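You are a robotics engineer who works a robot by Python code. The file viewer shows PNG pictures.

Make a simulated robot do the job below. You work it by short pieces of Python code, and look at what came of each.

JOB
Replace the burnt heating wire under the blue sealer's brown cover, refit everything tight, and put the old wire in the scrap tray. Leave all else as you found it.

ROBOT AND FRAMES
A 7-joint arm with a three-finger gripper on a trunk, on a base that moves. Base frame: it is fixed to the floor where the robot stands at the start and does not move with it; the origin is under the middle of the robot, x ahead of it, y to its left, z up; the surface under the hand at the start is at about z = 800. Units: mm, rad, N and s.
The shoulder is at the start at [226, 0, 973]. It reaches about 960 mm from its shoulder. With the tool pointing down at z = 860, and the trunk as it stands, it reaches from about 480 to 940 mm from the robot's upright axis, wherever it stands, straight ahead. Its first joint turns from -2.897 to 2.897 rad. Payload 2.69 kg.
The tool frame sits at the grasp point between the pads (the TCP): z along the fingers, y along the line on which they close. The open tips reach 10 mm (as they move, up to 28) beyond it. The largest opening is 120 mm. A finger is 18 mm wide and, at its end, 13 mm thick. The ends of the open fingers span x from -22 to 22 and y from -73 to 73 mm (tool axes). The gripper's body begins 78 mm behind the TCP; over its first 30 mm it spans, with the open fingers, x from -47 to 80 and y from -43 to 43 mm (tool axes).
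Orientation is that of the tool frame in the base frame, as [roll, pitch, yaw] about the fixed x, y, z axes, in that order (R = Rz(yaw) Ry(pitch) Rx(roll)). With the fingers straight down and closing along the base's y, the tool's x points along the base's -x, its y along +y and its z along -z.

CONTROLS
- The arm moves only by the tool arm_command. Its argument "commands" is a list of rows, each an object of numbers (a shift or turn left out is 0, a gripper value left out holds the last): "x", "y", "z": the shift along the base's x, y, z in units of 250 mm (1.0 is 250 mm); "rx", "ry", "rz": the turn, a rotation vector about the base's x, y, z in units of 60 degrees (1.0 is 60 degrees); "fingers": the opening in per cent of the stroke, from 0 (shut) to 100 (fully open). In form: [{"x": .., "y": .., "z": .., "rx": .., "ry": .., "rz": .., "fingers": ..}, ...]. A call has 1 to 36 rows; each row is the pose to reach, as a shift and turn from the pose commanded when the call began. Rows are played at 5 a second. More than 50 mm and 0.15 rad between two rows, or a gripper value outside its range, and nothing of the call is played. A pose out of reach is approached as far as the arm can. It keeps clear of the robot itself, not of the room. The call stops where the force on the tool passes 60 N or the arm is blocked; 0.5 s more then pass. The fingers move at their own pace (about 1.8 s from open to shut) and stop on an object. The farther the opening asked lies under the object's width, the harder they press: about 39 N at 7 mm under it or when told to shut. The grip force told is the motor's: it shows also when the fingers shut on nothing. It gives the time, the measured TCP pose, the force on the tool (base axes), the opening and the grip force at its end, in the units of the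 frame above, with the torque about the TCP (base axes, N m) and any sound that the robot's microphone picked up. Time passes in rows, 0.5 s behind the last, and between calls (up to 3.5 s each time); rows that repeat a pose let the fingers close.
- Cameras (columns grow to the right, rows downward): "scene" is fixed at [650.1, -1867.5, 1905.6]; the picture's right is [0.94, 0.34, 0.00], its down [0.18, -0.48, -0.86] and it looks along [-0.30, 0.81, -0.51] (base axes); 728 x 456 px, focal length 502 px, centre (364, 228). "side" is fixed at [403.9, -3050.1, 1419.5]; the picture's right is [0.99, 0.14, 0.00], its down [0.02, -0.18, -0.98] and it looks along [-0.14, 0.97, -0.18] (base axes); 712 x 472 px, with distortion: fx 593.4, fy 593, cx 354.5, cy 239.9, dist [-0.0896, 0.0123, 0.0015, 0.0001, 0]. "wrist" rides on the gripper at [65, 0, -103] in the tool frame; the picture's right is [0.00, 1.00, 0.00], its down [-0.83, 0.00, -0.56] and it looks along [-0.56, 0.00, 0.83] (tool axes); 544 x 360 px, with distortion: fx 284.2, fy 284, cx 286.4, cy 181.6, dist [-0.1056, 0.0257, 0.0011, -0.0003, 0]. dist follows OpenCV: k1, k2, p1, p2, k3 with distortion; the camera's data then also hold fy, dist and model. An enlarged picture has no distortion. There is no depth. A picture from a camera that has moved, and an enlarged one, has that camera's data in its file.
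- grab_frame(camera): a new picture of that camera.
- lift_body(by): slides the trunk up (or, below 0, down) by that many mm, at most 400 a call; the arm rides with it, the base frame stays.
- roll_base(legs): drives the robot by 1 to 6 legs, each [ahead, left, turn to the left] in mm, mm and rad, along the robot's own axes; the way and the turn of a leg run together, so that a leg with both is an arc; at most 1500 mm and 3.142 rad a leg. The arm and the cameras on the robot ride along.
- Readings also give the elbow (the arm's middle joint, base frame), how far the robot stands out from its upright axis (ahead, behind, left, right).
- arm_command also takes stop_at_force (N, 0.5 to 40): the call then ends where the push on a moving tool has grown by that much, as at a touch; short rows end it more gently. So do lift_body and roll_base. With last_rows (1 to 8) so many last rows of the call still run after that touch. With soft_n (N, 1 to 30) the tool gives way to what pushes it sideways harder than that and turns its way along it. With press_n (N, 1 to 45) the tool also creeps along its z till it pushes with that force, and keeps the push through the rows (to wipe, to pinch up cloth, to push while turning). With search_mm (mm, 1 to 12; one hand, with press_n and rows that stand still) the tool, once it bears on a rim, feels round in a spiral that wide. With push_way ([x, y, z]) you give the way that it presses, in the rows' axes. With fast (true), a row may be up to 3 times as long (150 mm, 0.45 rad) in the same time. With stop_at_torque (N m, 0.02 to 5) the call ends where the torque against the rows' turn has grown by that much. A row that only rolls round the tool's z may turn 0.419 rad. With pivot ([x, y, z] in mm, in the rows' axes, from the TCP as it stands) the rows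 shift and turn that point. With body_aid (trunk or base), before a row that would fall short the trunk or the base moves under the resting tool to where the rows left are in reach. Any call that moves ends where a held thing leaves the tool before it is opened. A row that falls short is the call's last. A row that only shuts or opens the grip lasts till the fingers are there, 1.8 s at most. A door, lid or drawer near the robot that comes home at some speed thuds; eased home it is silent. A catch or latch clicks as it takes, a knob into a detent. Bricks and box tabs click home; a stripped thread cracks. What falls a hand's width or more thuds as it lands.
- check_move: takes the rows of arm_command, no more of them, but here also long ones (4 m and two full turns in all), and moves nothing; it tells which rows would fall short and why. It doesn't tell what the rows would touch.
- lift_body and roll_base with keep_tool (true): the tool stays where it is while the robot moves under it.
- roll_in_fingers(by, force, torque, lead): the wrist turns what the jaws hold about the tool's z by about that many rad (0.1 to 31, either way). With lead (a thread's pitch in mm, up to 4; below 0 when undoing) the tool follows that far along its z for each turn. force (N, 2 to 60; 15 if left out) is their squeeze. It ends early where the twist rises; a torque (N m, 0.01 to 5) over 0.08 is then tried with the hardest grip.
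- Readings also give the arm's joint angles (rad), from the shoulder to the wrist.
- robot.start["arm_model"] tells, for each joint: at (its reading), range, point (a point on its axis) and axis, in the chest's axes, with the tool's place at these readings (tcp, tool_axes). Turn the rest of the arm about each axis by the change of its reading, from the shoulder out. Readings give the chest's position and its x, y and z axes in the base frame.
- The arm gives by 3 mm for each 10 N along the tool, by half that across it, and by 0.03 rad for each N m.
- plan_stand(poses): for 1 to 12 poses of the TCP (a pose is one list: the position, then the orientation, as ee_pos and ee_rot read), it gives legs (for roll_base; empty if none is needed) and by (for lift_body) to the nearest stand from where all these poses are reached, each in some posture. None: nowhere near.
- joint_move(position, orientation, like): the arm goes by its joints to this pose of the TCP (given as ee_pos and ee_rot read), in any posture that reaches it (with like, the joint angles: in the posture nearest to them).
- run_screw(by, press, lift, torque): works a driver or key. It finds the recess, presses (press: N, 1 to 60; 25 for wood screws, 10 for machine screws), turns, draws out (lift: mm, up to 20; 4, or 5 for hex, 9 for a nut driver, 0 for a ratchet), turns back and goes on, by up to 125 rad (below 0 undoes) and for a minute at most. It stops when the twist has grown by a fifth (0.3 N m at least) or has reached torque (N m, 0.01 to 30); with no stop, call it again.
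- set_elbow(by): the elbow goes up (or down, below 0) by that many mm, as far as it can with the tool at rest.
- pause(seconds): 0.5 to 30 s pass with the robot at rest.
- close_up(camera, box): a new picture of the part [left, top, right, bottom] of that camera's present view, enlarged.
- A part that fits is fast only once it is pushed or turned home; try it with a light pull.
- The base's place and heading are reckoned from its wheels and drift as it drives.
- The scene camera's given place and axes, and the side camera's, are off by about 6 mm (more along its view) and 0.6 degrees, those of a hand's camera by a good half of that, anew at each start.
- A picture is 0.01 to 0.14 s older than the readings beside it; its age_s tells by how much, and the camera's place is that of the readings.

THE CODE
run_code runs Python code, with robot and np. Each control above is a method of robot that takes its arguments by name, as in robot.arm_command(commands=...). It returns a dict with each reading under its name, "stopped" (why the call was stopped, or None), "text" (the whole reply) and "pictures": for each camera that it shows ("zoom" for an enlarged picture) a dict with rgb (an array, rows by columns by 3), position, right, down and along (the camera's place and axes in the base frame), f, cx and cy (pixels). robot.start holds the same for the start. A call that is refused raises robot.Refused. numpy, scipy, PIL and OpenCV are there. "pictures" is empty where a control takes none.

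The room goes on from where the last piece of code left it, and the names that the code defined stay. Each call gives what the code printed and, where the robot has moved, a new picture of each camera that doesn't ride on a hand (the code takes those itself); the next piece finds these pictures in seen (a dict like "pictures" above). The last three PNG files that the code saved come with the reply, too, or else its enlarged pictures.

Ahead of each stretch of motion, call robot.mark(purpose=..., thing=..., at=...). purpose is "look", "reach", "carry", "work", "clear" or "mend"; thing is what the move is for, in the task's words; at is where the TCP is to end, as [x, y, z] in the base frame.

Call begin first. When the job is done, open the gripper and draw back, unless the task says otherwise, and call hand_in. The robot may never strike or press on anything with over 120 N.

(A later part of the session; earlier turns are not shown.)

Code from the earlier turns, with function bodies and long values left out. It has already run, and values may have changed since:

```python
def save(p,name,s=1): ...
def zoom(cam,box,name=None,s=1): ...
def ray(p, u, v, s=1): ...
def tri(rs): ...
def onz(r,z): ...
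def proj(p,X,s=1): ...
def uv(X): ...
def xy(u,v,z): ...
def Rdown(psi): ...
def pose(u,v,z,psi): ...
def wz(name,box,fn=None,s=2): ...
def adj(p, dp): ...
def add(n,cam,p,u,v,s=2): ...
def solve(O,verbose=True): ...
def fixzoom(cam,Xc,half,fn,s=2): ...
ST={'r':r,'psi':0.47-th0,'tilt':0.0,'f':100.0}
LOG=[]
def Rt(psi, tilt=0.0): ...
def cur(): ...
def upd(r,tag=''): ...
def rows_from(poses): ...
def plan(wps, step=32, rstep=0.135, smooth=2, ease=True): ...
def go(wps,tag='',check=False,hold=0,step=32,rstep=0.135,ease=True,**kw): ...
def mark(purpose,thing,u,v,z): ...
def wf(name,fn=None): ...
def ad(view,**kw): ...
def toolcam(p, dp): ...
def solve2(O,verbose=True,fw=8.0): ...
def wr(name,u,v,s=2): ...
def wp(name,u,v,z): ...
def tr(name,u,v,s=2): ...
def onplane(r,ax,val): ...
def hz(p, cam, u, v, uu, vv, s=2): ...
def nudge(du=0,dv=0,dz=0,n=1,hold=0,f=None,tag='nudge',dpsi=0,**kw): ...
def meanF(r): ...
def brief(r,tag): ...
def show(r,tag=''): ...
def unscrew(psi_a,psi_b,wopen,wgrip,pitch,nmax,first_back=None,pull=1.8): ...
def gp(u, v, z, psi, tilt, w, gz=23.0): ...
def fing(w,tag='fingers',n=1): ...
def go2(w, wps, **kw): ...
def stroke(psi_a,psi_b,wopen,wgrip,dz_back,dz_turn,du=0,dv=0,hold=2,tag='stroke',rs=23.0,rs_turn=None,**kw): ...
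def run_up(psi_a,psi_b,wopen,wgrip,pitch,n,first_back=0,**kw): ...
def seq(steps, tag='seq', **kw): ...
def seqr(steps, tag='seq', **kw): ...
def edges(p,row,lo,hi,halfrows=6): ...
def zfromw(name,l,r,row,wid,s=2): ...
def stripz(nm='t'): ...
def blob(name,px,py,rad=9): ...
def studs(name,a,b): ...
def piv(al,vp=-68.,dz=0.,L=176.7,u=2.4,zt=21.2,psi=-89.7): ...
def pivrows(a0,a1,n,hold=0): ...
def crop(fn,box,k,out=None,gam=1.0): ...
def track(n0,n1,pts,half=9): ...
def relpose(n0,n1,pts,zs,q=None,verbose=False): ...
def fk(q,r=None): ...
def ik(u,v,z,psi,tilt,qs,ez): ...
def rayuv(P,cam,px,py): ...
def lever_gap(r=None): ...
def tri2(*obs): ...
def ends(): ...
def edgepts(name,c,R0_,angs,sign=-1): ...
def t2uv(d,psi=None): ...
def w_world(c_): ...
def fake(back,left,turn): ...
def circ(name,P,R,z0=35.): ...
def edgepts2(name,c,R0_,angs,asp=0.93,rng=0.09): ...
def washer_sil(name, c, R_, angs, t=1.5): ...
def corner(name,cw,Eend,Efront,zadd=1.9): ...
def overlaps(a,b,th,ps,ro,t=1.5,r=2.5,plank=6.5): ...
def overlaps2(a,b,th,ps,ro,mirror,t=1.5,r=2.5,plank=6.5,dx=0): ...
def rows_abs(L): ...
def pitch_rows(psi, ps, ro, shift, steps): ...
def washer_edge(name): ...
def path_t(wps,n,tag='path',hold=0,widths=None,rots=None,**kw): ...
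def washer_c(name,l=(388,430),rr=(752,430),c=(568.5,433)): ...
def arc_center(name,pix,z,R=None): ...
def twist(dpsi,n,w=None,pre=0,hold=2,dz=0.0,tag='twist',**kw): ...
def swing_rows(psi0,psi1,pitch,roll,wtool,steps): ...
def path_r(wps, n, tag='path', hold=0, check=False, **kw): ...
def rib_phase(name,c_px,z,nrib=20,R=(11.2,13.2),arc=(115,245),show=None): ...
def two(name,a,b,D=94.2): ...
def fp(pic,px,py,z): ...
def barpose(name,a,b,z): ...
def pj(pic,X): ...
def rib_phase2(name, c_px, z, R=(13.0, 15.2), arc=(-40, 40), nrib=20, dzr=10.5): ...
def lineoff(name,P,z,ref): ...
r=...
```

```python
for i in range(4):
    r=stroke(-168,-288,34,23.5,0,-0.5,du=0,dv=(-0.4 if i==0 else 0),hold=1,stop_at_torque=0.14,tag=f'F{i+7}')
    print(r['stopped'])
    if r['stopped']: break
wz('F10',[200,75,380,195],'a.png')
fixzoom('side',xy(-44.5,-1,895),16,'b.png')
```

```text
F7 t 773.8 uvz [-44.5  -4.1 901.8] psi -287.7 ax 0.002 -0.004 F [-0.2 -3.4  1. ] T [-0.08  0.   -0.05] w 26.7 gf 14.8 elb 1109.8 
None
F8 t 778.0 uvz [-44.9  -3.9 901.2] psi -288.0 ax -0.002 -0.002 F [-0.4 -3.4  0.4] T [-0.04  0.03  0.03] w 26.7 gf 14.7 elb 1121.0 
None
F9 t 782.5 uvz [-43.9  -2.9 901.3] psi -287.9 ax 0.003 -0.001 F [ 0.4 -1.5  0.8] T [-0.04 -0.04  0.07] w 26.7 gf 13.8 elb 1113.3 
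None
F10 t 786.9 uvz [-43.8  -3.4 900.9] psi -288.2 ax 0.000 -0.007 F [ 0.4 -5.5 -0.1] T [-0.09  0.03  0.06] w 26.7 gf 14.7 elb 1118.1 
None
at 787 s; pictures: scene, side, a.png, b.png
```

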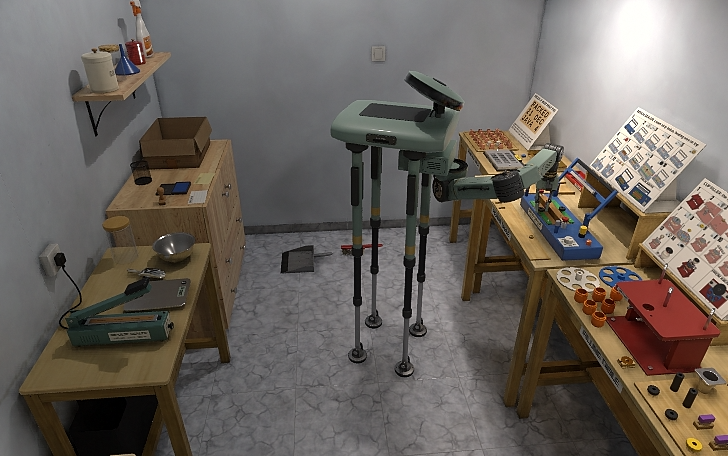

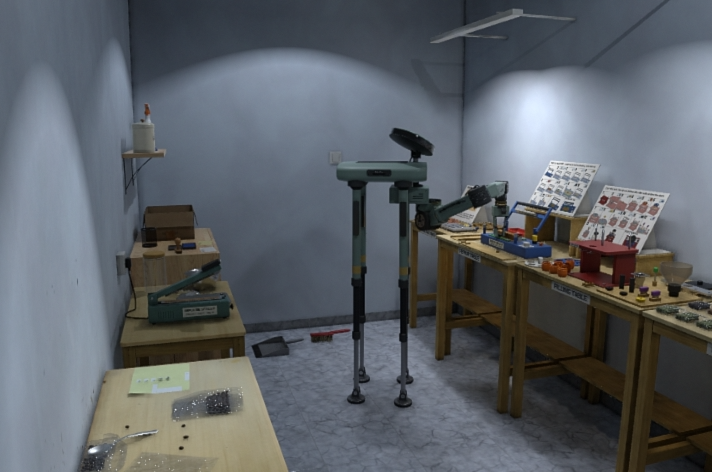

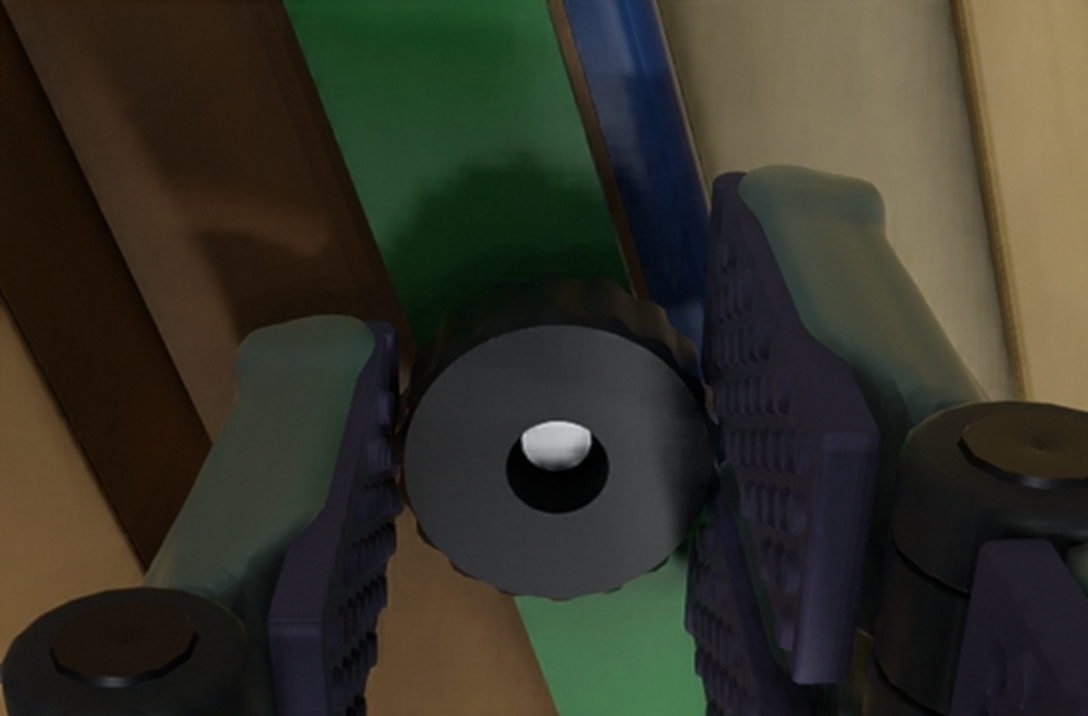

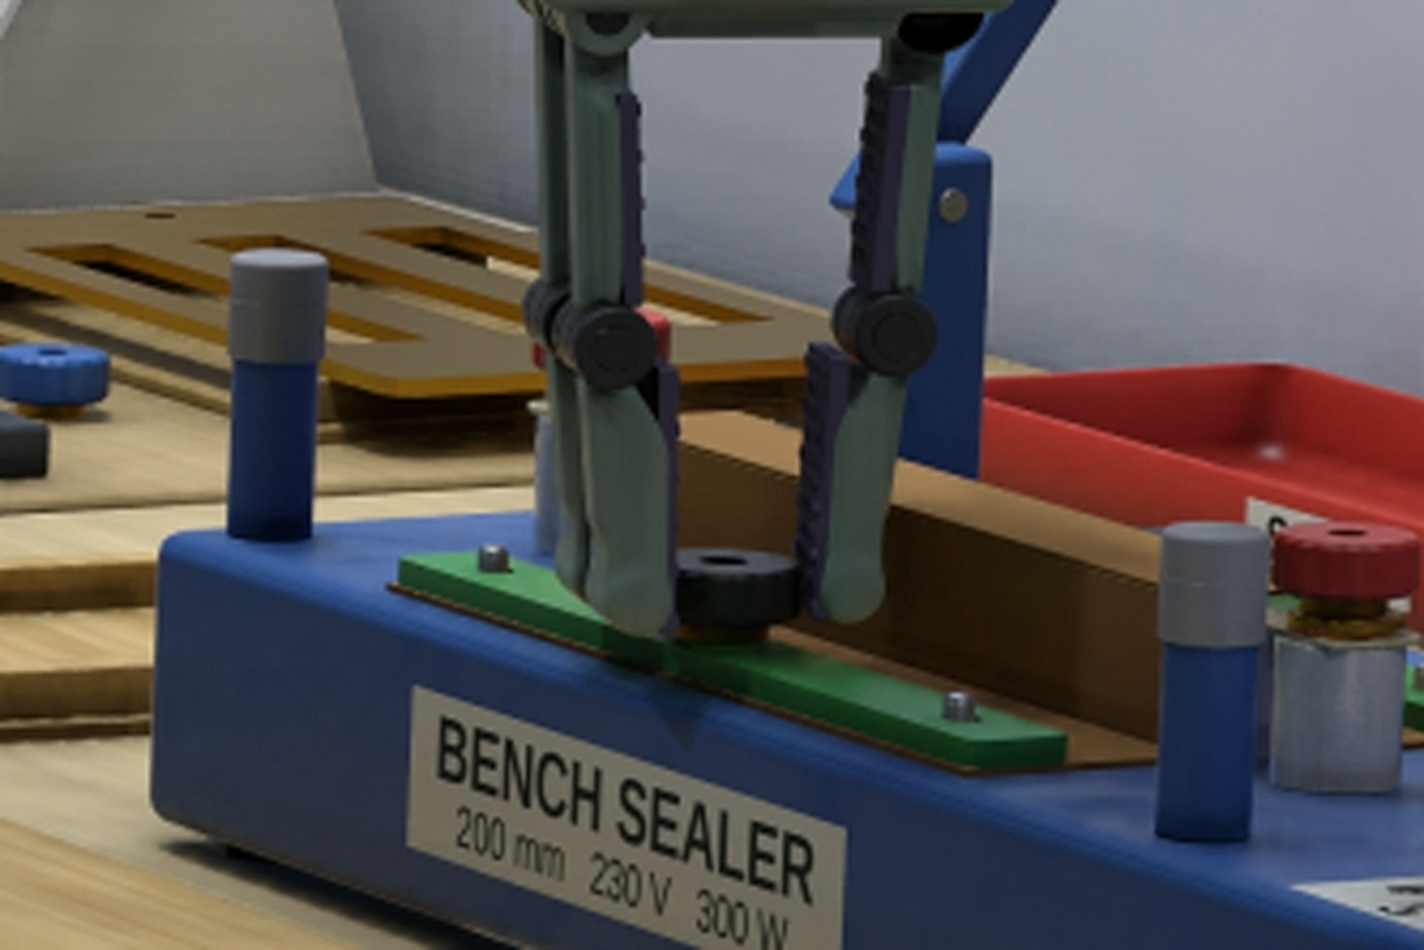

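```python
for i in range(3):
    r=stroke(-168,-288,34,23.5,0,-0.5,du=0,dv=(-0.3 if i==0 else 0),hold=1,stop_at_torque=0.14,tag=f'F{i+11}')
    print(r['stopped'])
    if r['stopped']: break
wz('F13',[200,75,380,195],'a.png')
fixzoom('side',xy(-44.5,-1,895),16,'b.png')
```

```text
F11 t 791.5 uvz [-44.6  -4.7 899. ] psi -287.9 ax 0.003 -0.001 F [-0.6 -1.1  3.3] T [-0.08 -0.03  0.04] w 26.7 gf 15.0 elb 1115.9 
None
F12 t 795.9 uvz [-45.   -4.4 898.9] psi -288.0 ax -0.002 -0.004 F [-1.1 -3.7  1.1] T [-0.07  0.02  0.06] w 26.7 gf 14.8 elb 1119.5 
None
F13 t 799.6 uvz [-44.2  -2.9 898.1] psi -207.4 ax 0.003 0.002 F [ 0.5 -0.1 -0.4] T [-0.02 -0.01 -0.12] w 26.7 gf 15.0 elb 1091.6 STOP stopped in row 12: the torque grew by the amount asked; the commanded pose is now the measured one
    stopped in row 12: the torque grew by the amount asked; the commanded pose is now the measured one
stopped in row 12: the torque grew by the amount asked; the commanded pose is now the measured one
at 800 s; pictures: scene, side, a.png, b.png
```

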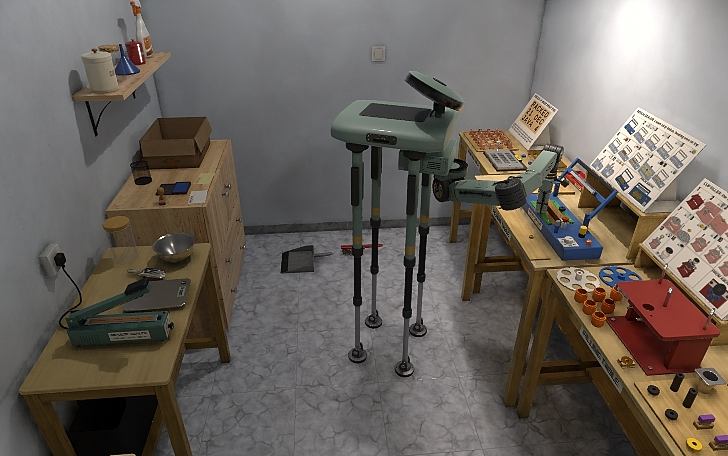

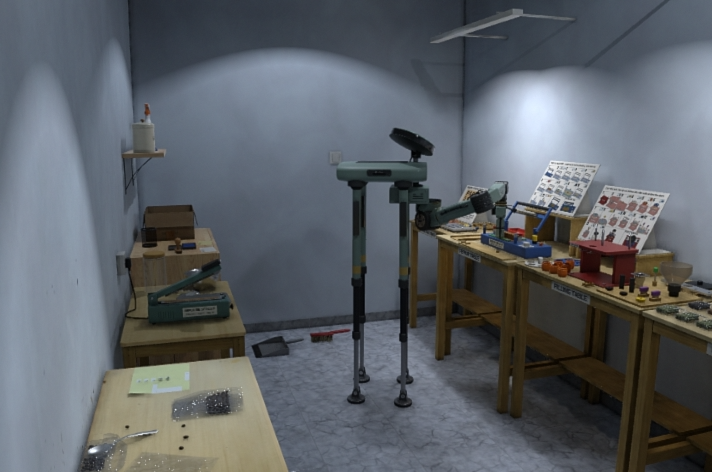

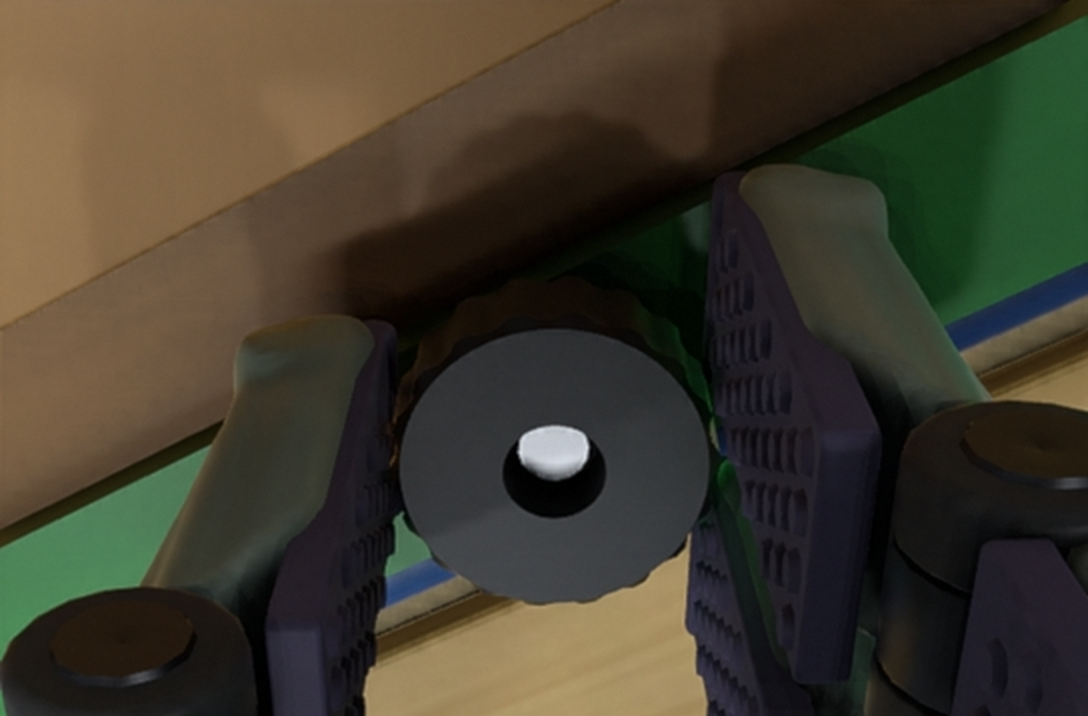

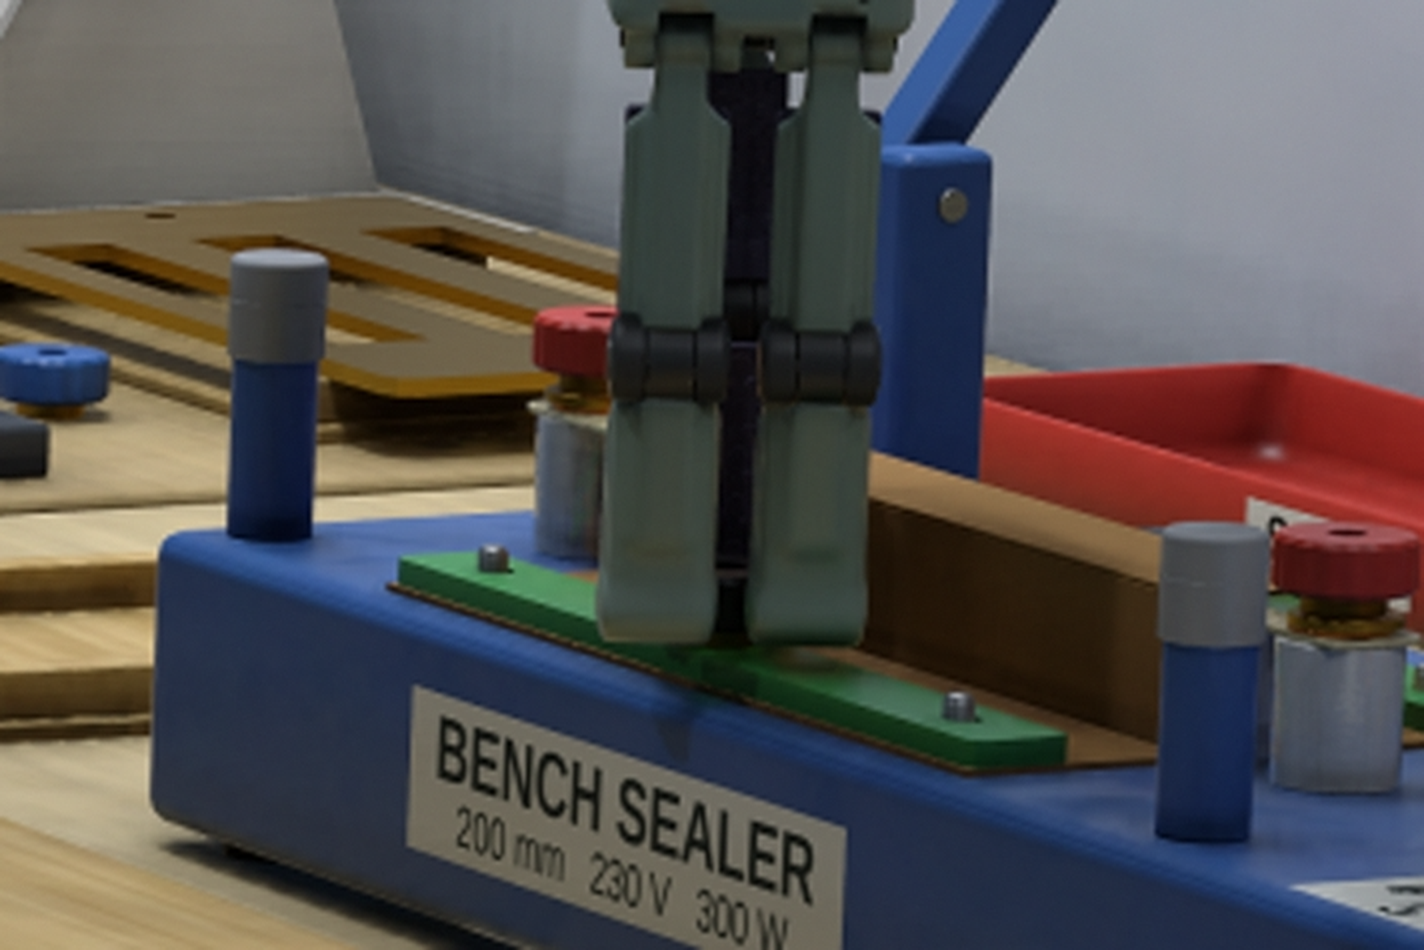

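```python
print(np.degrees(ST['psi']))
assert abs(np.degrees(ST['psi'])+207.4)<3
mark('work','front black nut',-44.2,-3.2,898)
r=twist(-56,7,w=14,pre=2,hold=1,dz=-0.2,tag='FT1',stop_at_torque=0.35)
print(r['stopped'],r['ft_torque'],np.degrees(ST['psi']))
wz('FT1',[200,75,380,195],'a.png')
```

```text
-207.4187152707637
FT1 t 801.2 uvz [-44.   -3.3 898.1] psi -216.2 ax 0.004 0.002 F [ 0.6 -0.9 -0.4] T [ 0.13 -0.14 -0.29] w 26.7 gf 37.5 elb 1099.5 STOP stopped in row 5: the torque grew by the amount asked; the commanded pose is now the measured one
    stopped in row 5: the torque grew by the amount asked; the commanded pose is now the measured one
stopped in row 5: the torque grew by the amount asked; the commanded pose is now the measured one [0.18, -0.07, -0.29] -216.24226531577838
at 801 s; pictures: scene, side, a.png
```

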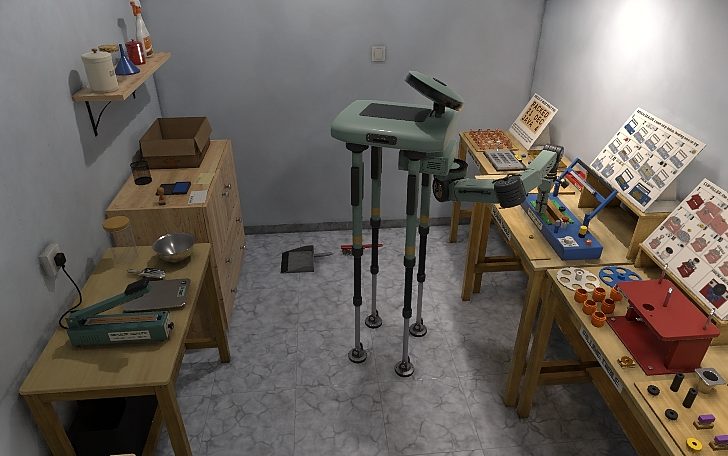

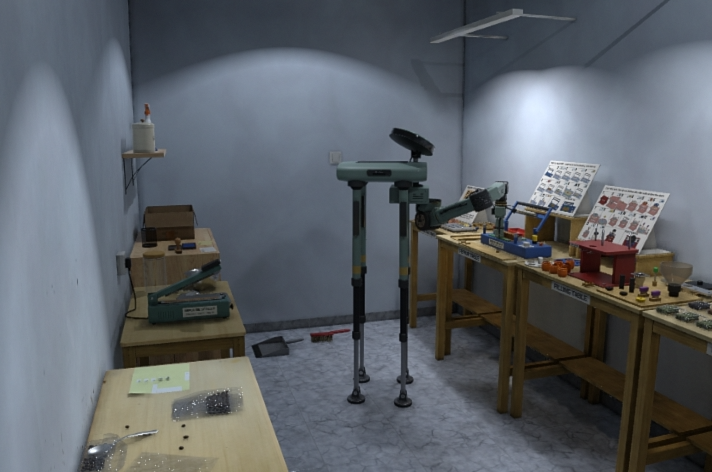

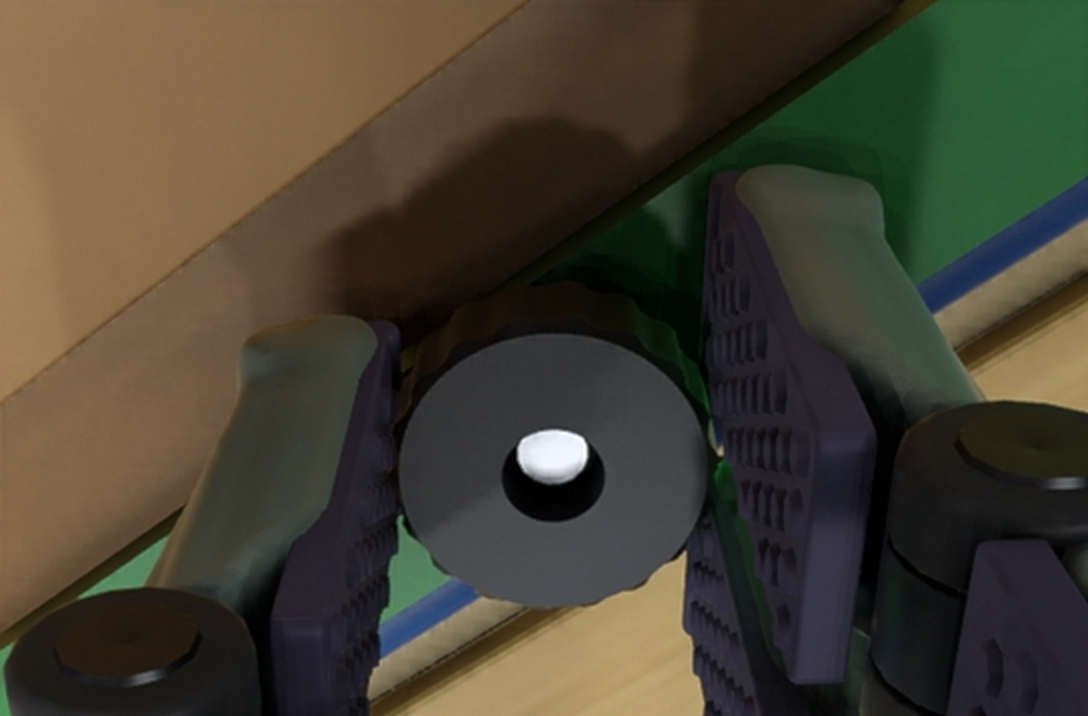

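```python
for t,r in LOG:
    if abs(r['ft_torque'][2])>0.2 and r['clock']>380:
        print(t,r['clock'],r['ee_pos'],round(np.degrees(r['ee_rot'][2]),1),r['ft_torque'],r['gripper_force'],(r['stopped'] or '')[:40])
```

```text
tight2 530.1 [825.6, 46.7, 918.4] -26.1 [-0.05, -0.03, -0.24] 36.6 stopped in row 9: the torque grew by the
tight3 531.3 [825.6, 46.9, 919.9] -37.6 [-0.05, 0.05, 0.48] 36.2 
tightL3 608.2 [722.4, 272.3, 919.3] -55.5 [-0.02, -0.06, 0.27] 36.2 
tightB3 730.4 [813.6, 181.8, 896.6] 130.6 [0.15, 0.07, 0.27] 38.4 
tightB4 731.9 [814.7, 182.4, 895.3] 108.8 [0.02, 0.0, 0.55] 38.9 
FT1 801.2 [731.8, 139.4, 898.1] -11.2 [0.18, -0.07, -0.29] 37.5 stopped in row 5: the torque grew by the
at 801 s; pictures: none, as the robot has not moved
```

```python
r=twist(-22,5,tag='FT2')
print(r['stopped'],r['ft_torque'],np.degrees(ST['psi']))
wz('FT2',[200,75,380,195],'a.png')
```

```text
FT2 t 802.7 uvz [-44.8  -3.3 897.9] psi -236.9 ax 0.002 -0.001 F [ 0.3 -2.   0.5] T [-0.07 -0.    0.45] w 27.0 gf 39.2 elb 1099.1 
None [-0.06, -0.03, 0.45] -236.92638549621228
at 803 s; pictures: scene, side, a.png
```

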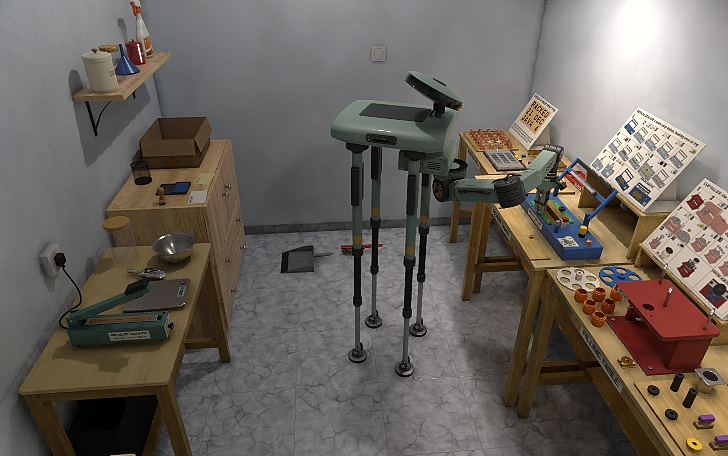

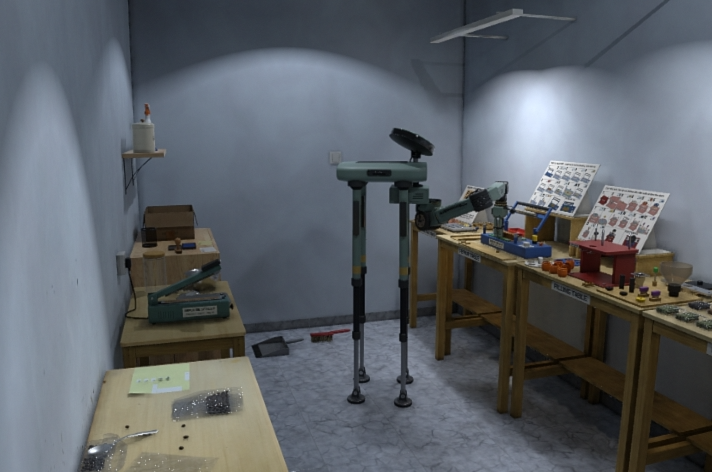

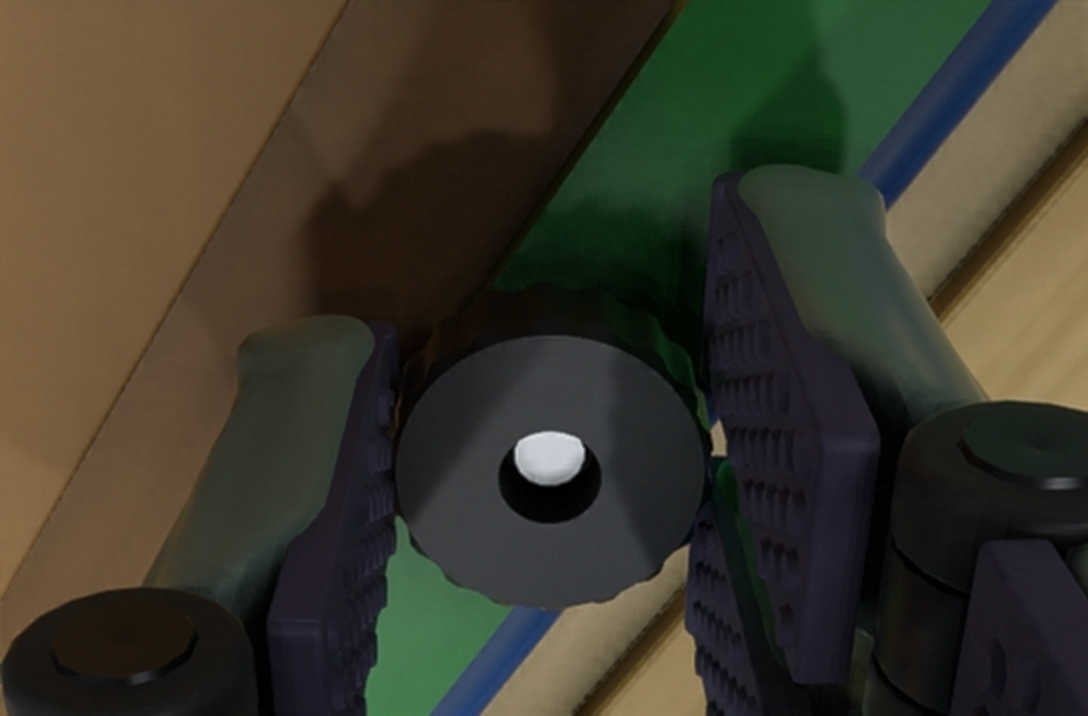

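```python
r=twist(-12,3,tag='FT3')
print(r['stopped'],r['ft_torque'],np.degrees(ST['psi']))
print([l for l in r['text'].split('\n') if 'sound' in l.lower() or 'heard' in l.lower()])
wz('FT3',[200,75,380,195],'a.png')
```

```text
FT3 t 803.7 uvz [-43.7  -2.6 898.1] psi -249.4 ax 0.005 -0.000 F [0.9 1.7 0.3] T [ 0.01 -0.05  0.31] w 26.7 gf 37.3 elb 1099.0 
None [0.03, -0.04, 0.31] -249.41640706044146
[]
at 804 s; pictures: scene, side, a.png
```

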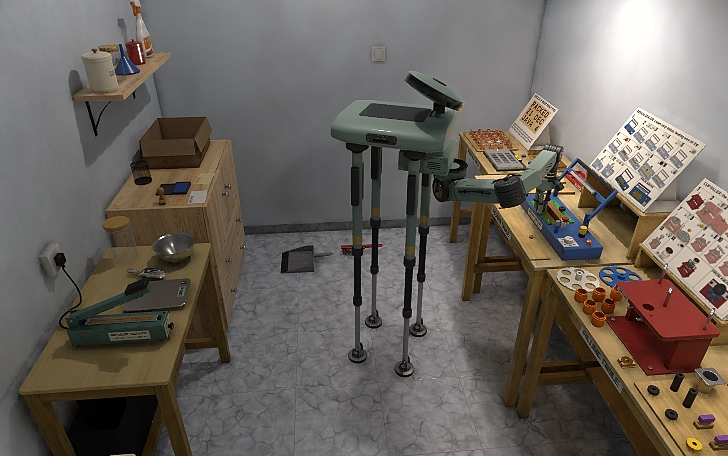

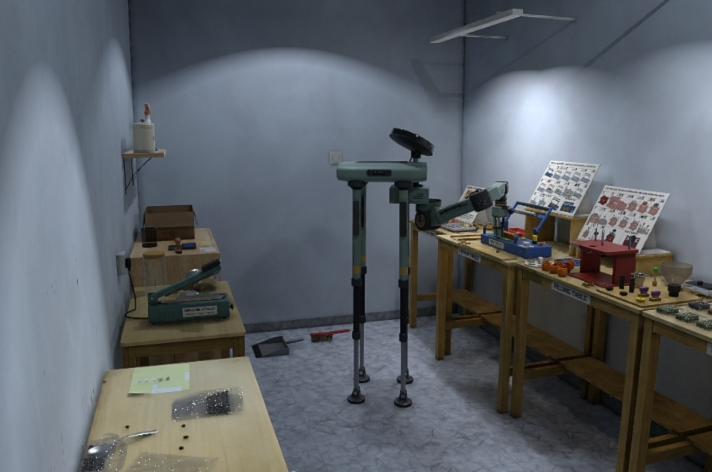

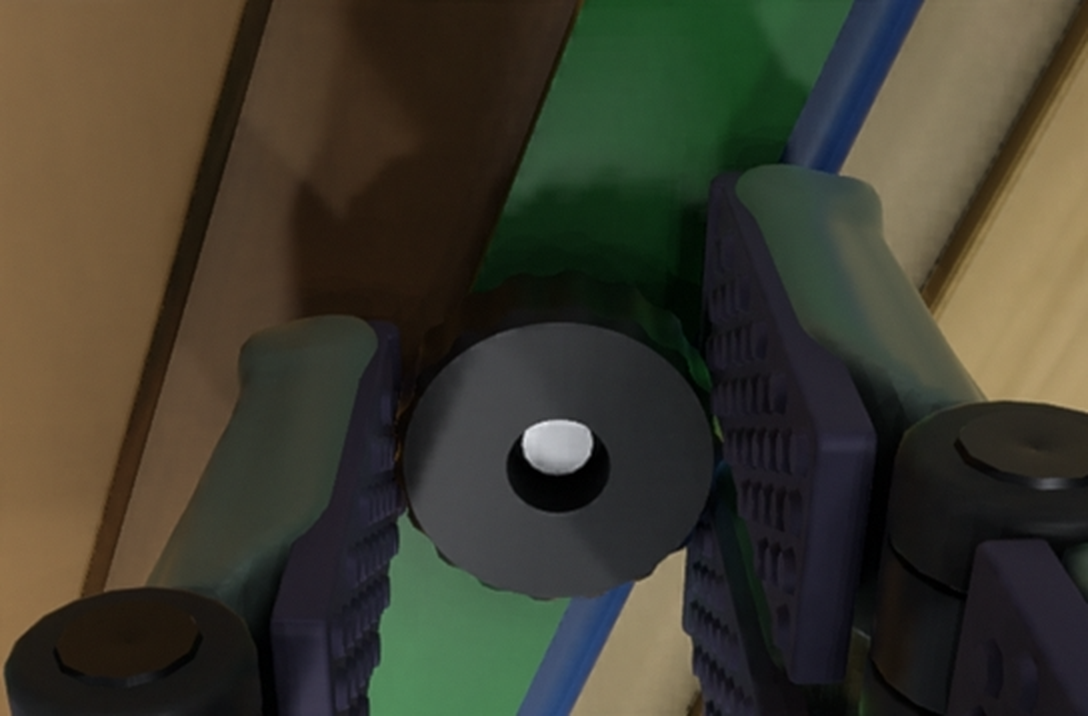

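```python
wps=[(-44.2,-3,950,-249.4,0,36),(-80,-3,995,-225,0,80),(-150,-3,1030,-190,0,120)]
mark('clear','front black nut',-150,-3,1030)
r=seq([(0,0,0,36)],tag='open')
print(r['gripper_width'],r['contact_force'])
go(wps,check=True)
```

```text
open t 804.3 uvz [-44.9  -3.7 897.8] psi -249.9 ax 0.003 -0.000 F [-0.1  0.8 -0. ] T [-0.01 -0.    0.04] w 35.6 gf 0.0 elb 1097.1 
35.6 [0.4, -0.9, -0.3]
11 every row is in reach
at 804 s; pictures: scene, side
```

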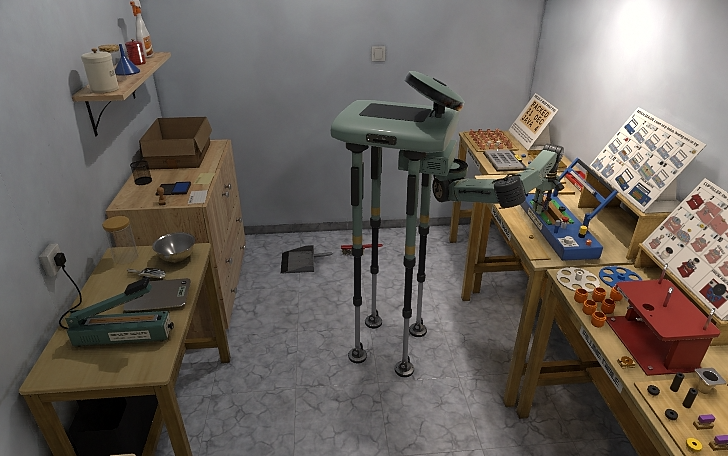

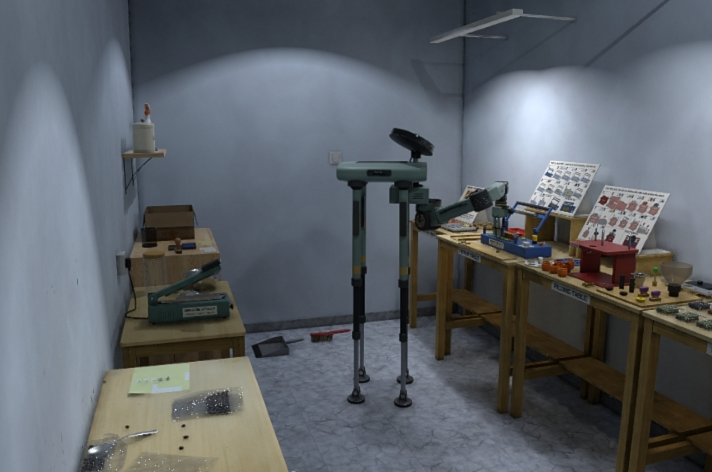

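```python
r=go(wps,tag='retreat')
print(r['stopped'])
wf('final','a.png')
fixzoom('scene',xy(2,-10,890),32,'b.png')
fixzoom('side',xy(2,-10,890),24,'c.png')
```

```text
retreat t 807.0 uvz [-149.8   -2.4 1029.6] psi -189.7 ax 0.003 0.002 F [-0.1 -0.3 -0.1] T [0.   0.01 0.  ] w 120.1 gf 0.0 elb 1119.1 
None
at 807 s; pictures: scene, side, a.png, b.png, c.png
```

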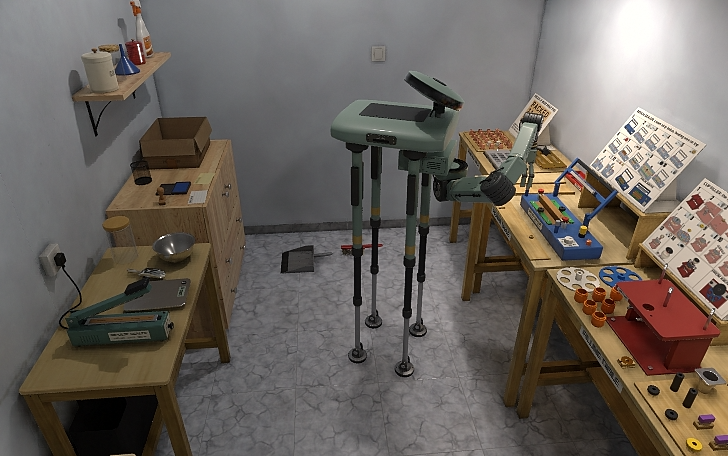

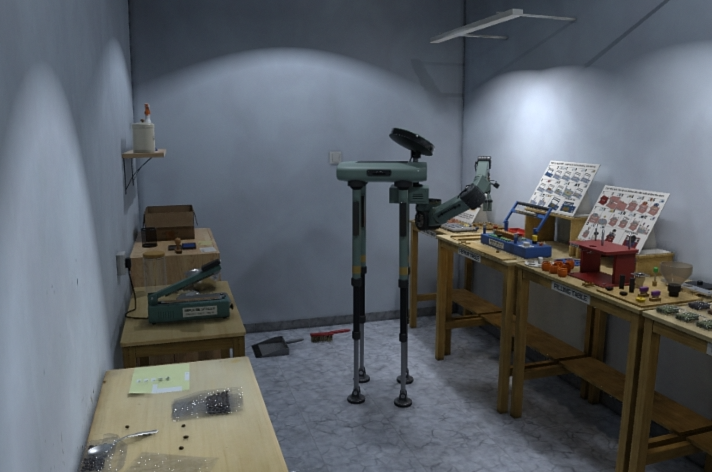

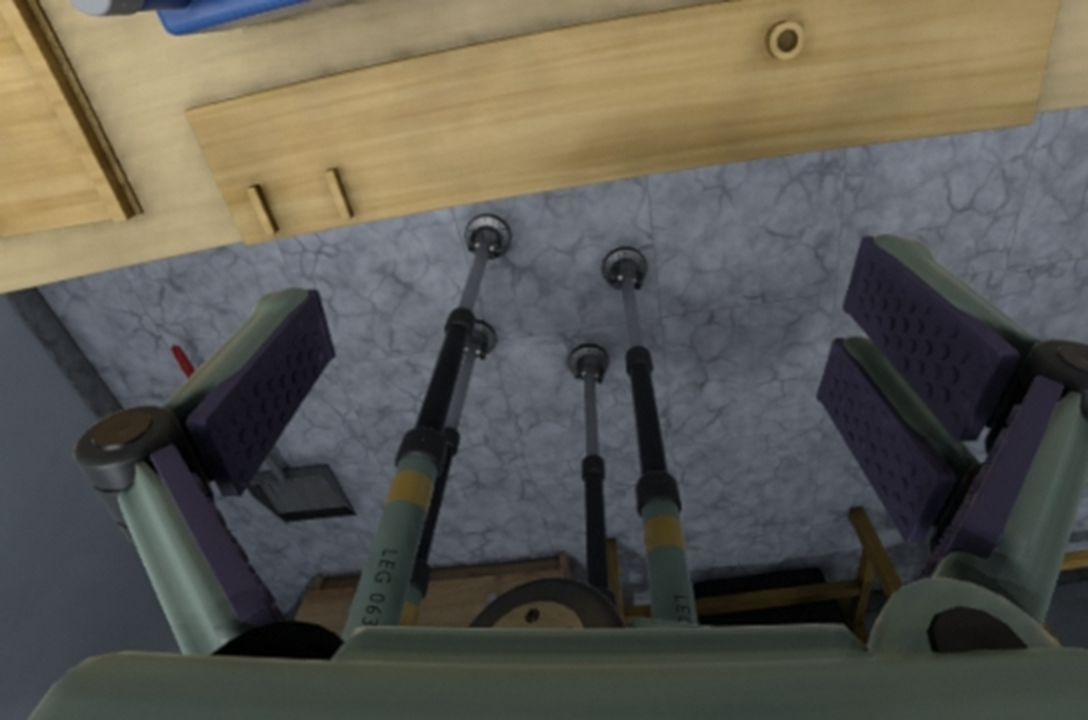

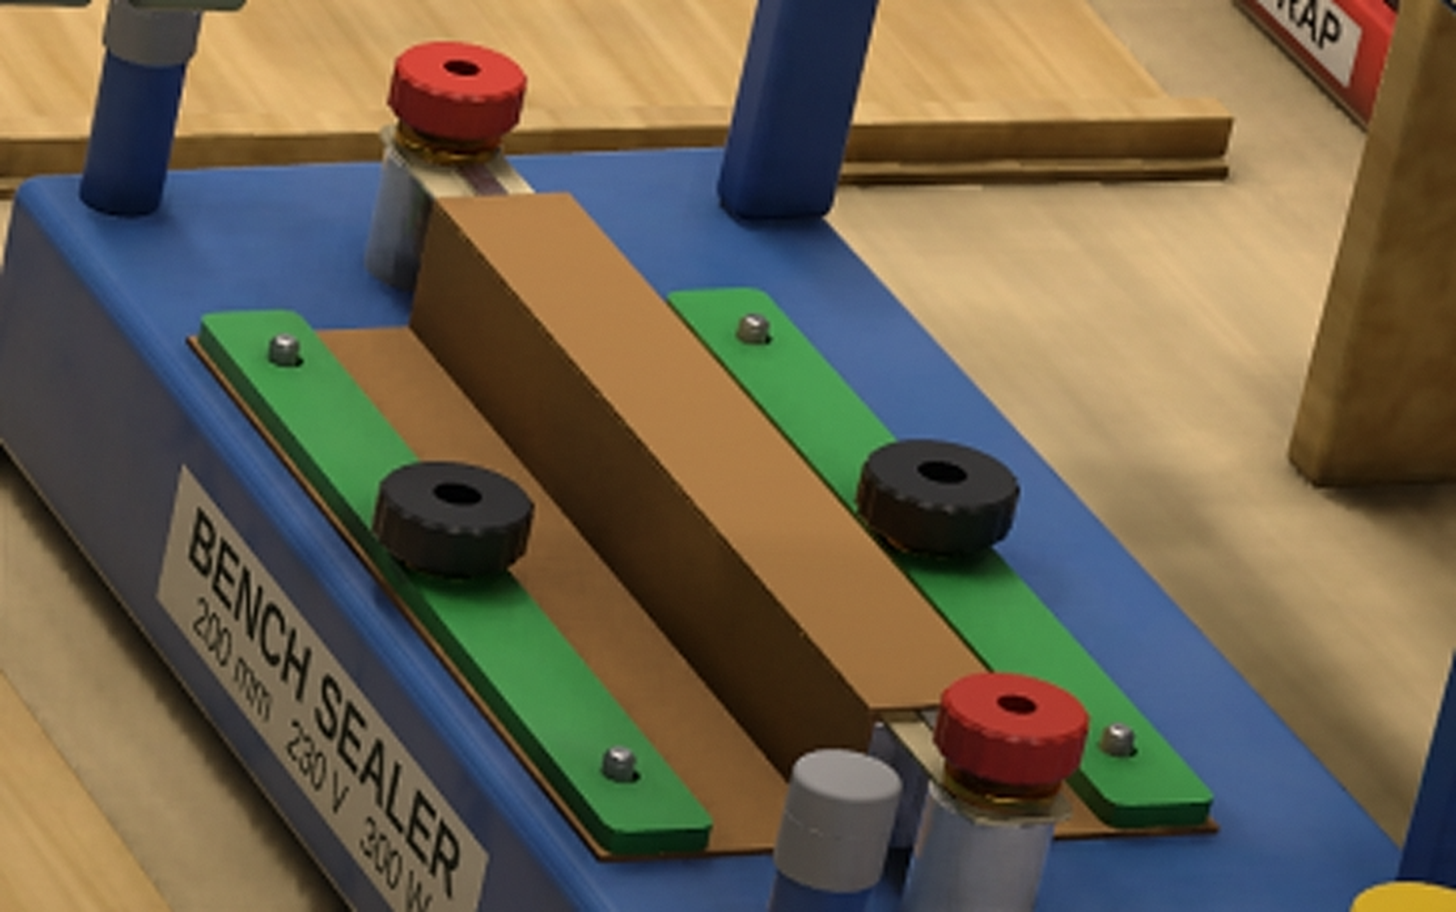

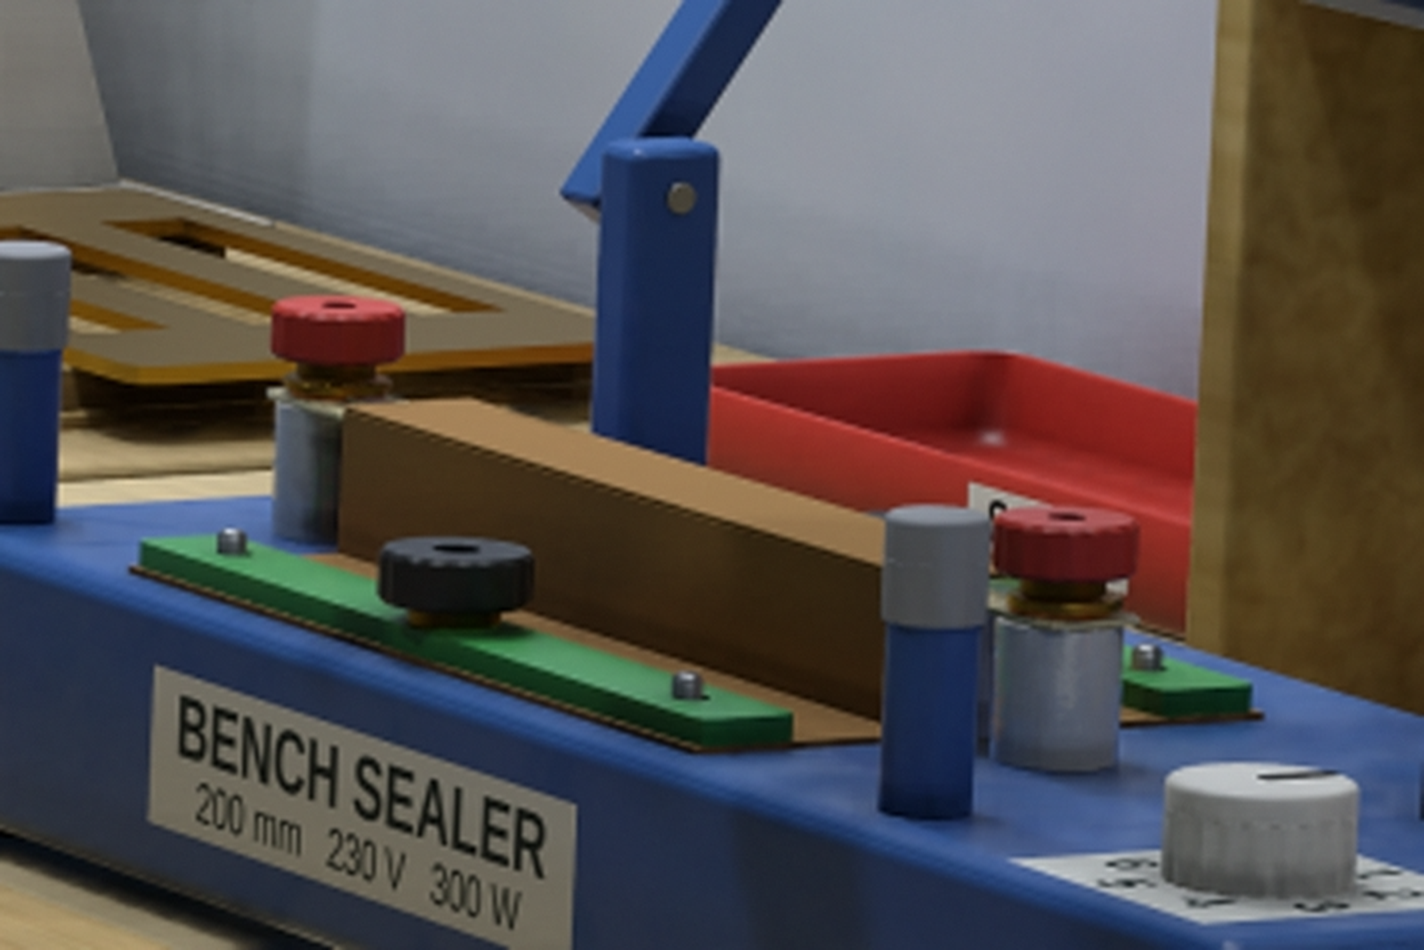

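```python
from PIL import Image
z=robot.close_up(camera='scene',box=[585,105,705,215])['pictures']['zoom']['rgb'];Image.fromarray(z).save('a.png')
z=robot.close_up(camera='scene',box=[548,150,612,205])['pictures']['zoom']['rgb'];Image.fromarray(z).save('b.png')
s0=robot.start['pictures']['scene']['rgb'];s1=robot.grab_frame(camera='scene')['pictures']['scene']['rgb']
c=np.hstack([s0[90:400,450:728],s1[90:400,450:728]])
Image.fromarray(c).resize((c.shape[1]*3,c.shape[0]*3),Image.LANCZOS).save('c.png')
```

```text
at 807 s; pictures: a.png, b.png, c.png
```

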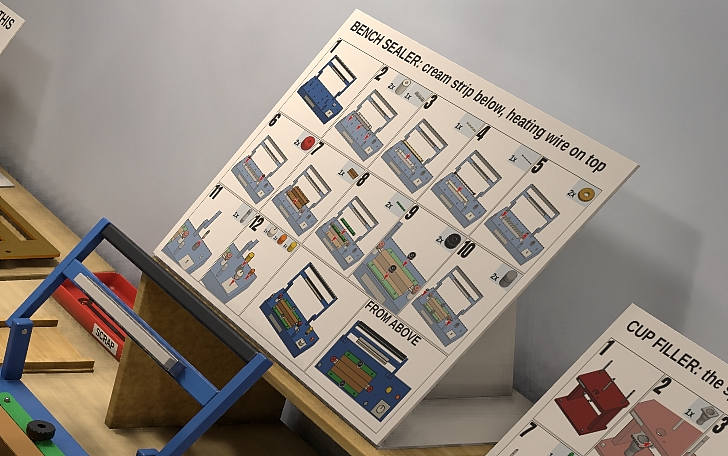

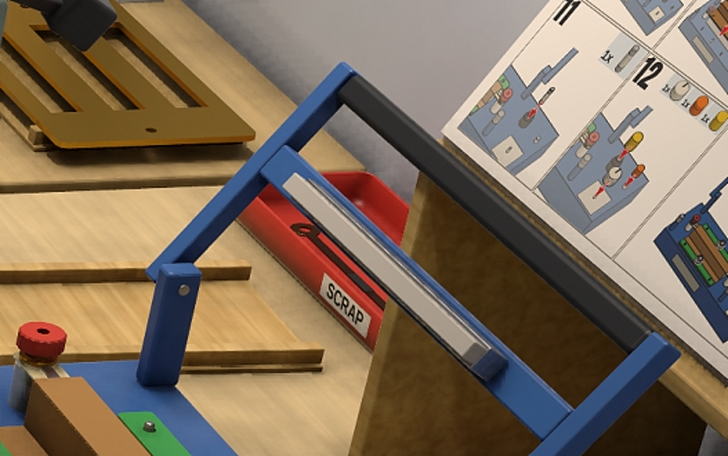

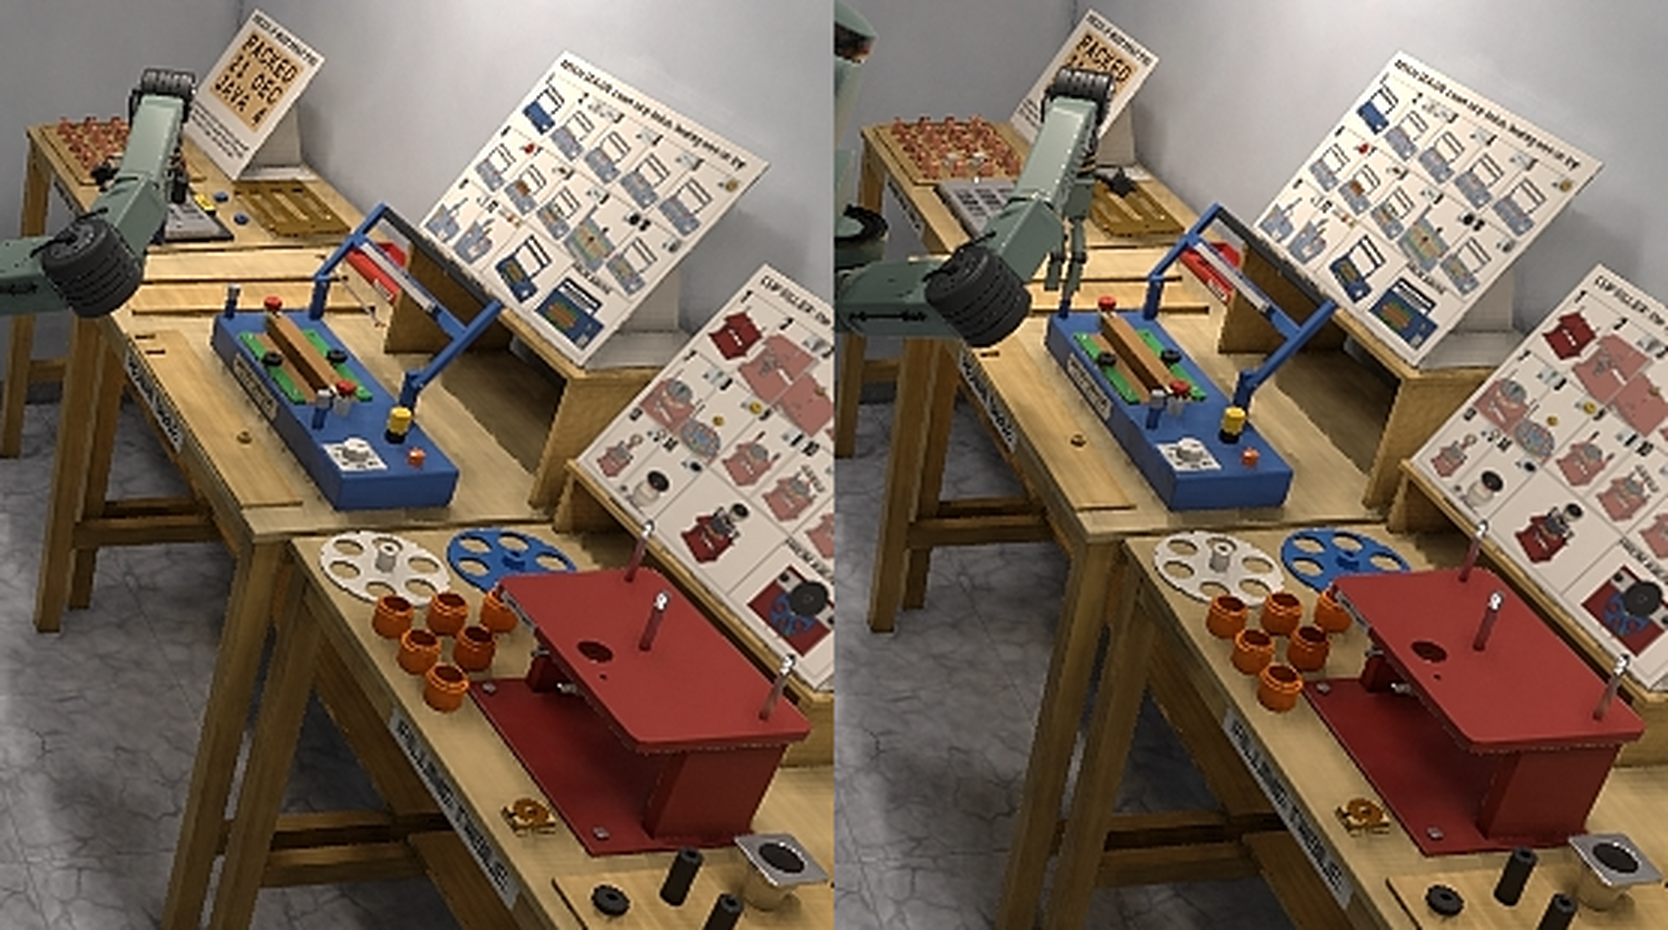

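Request:
hand_in()

```text
Handed in.
```

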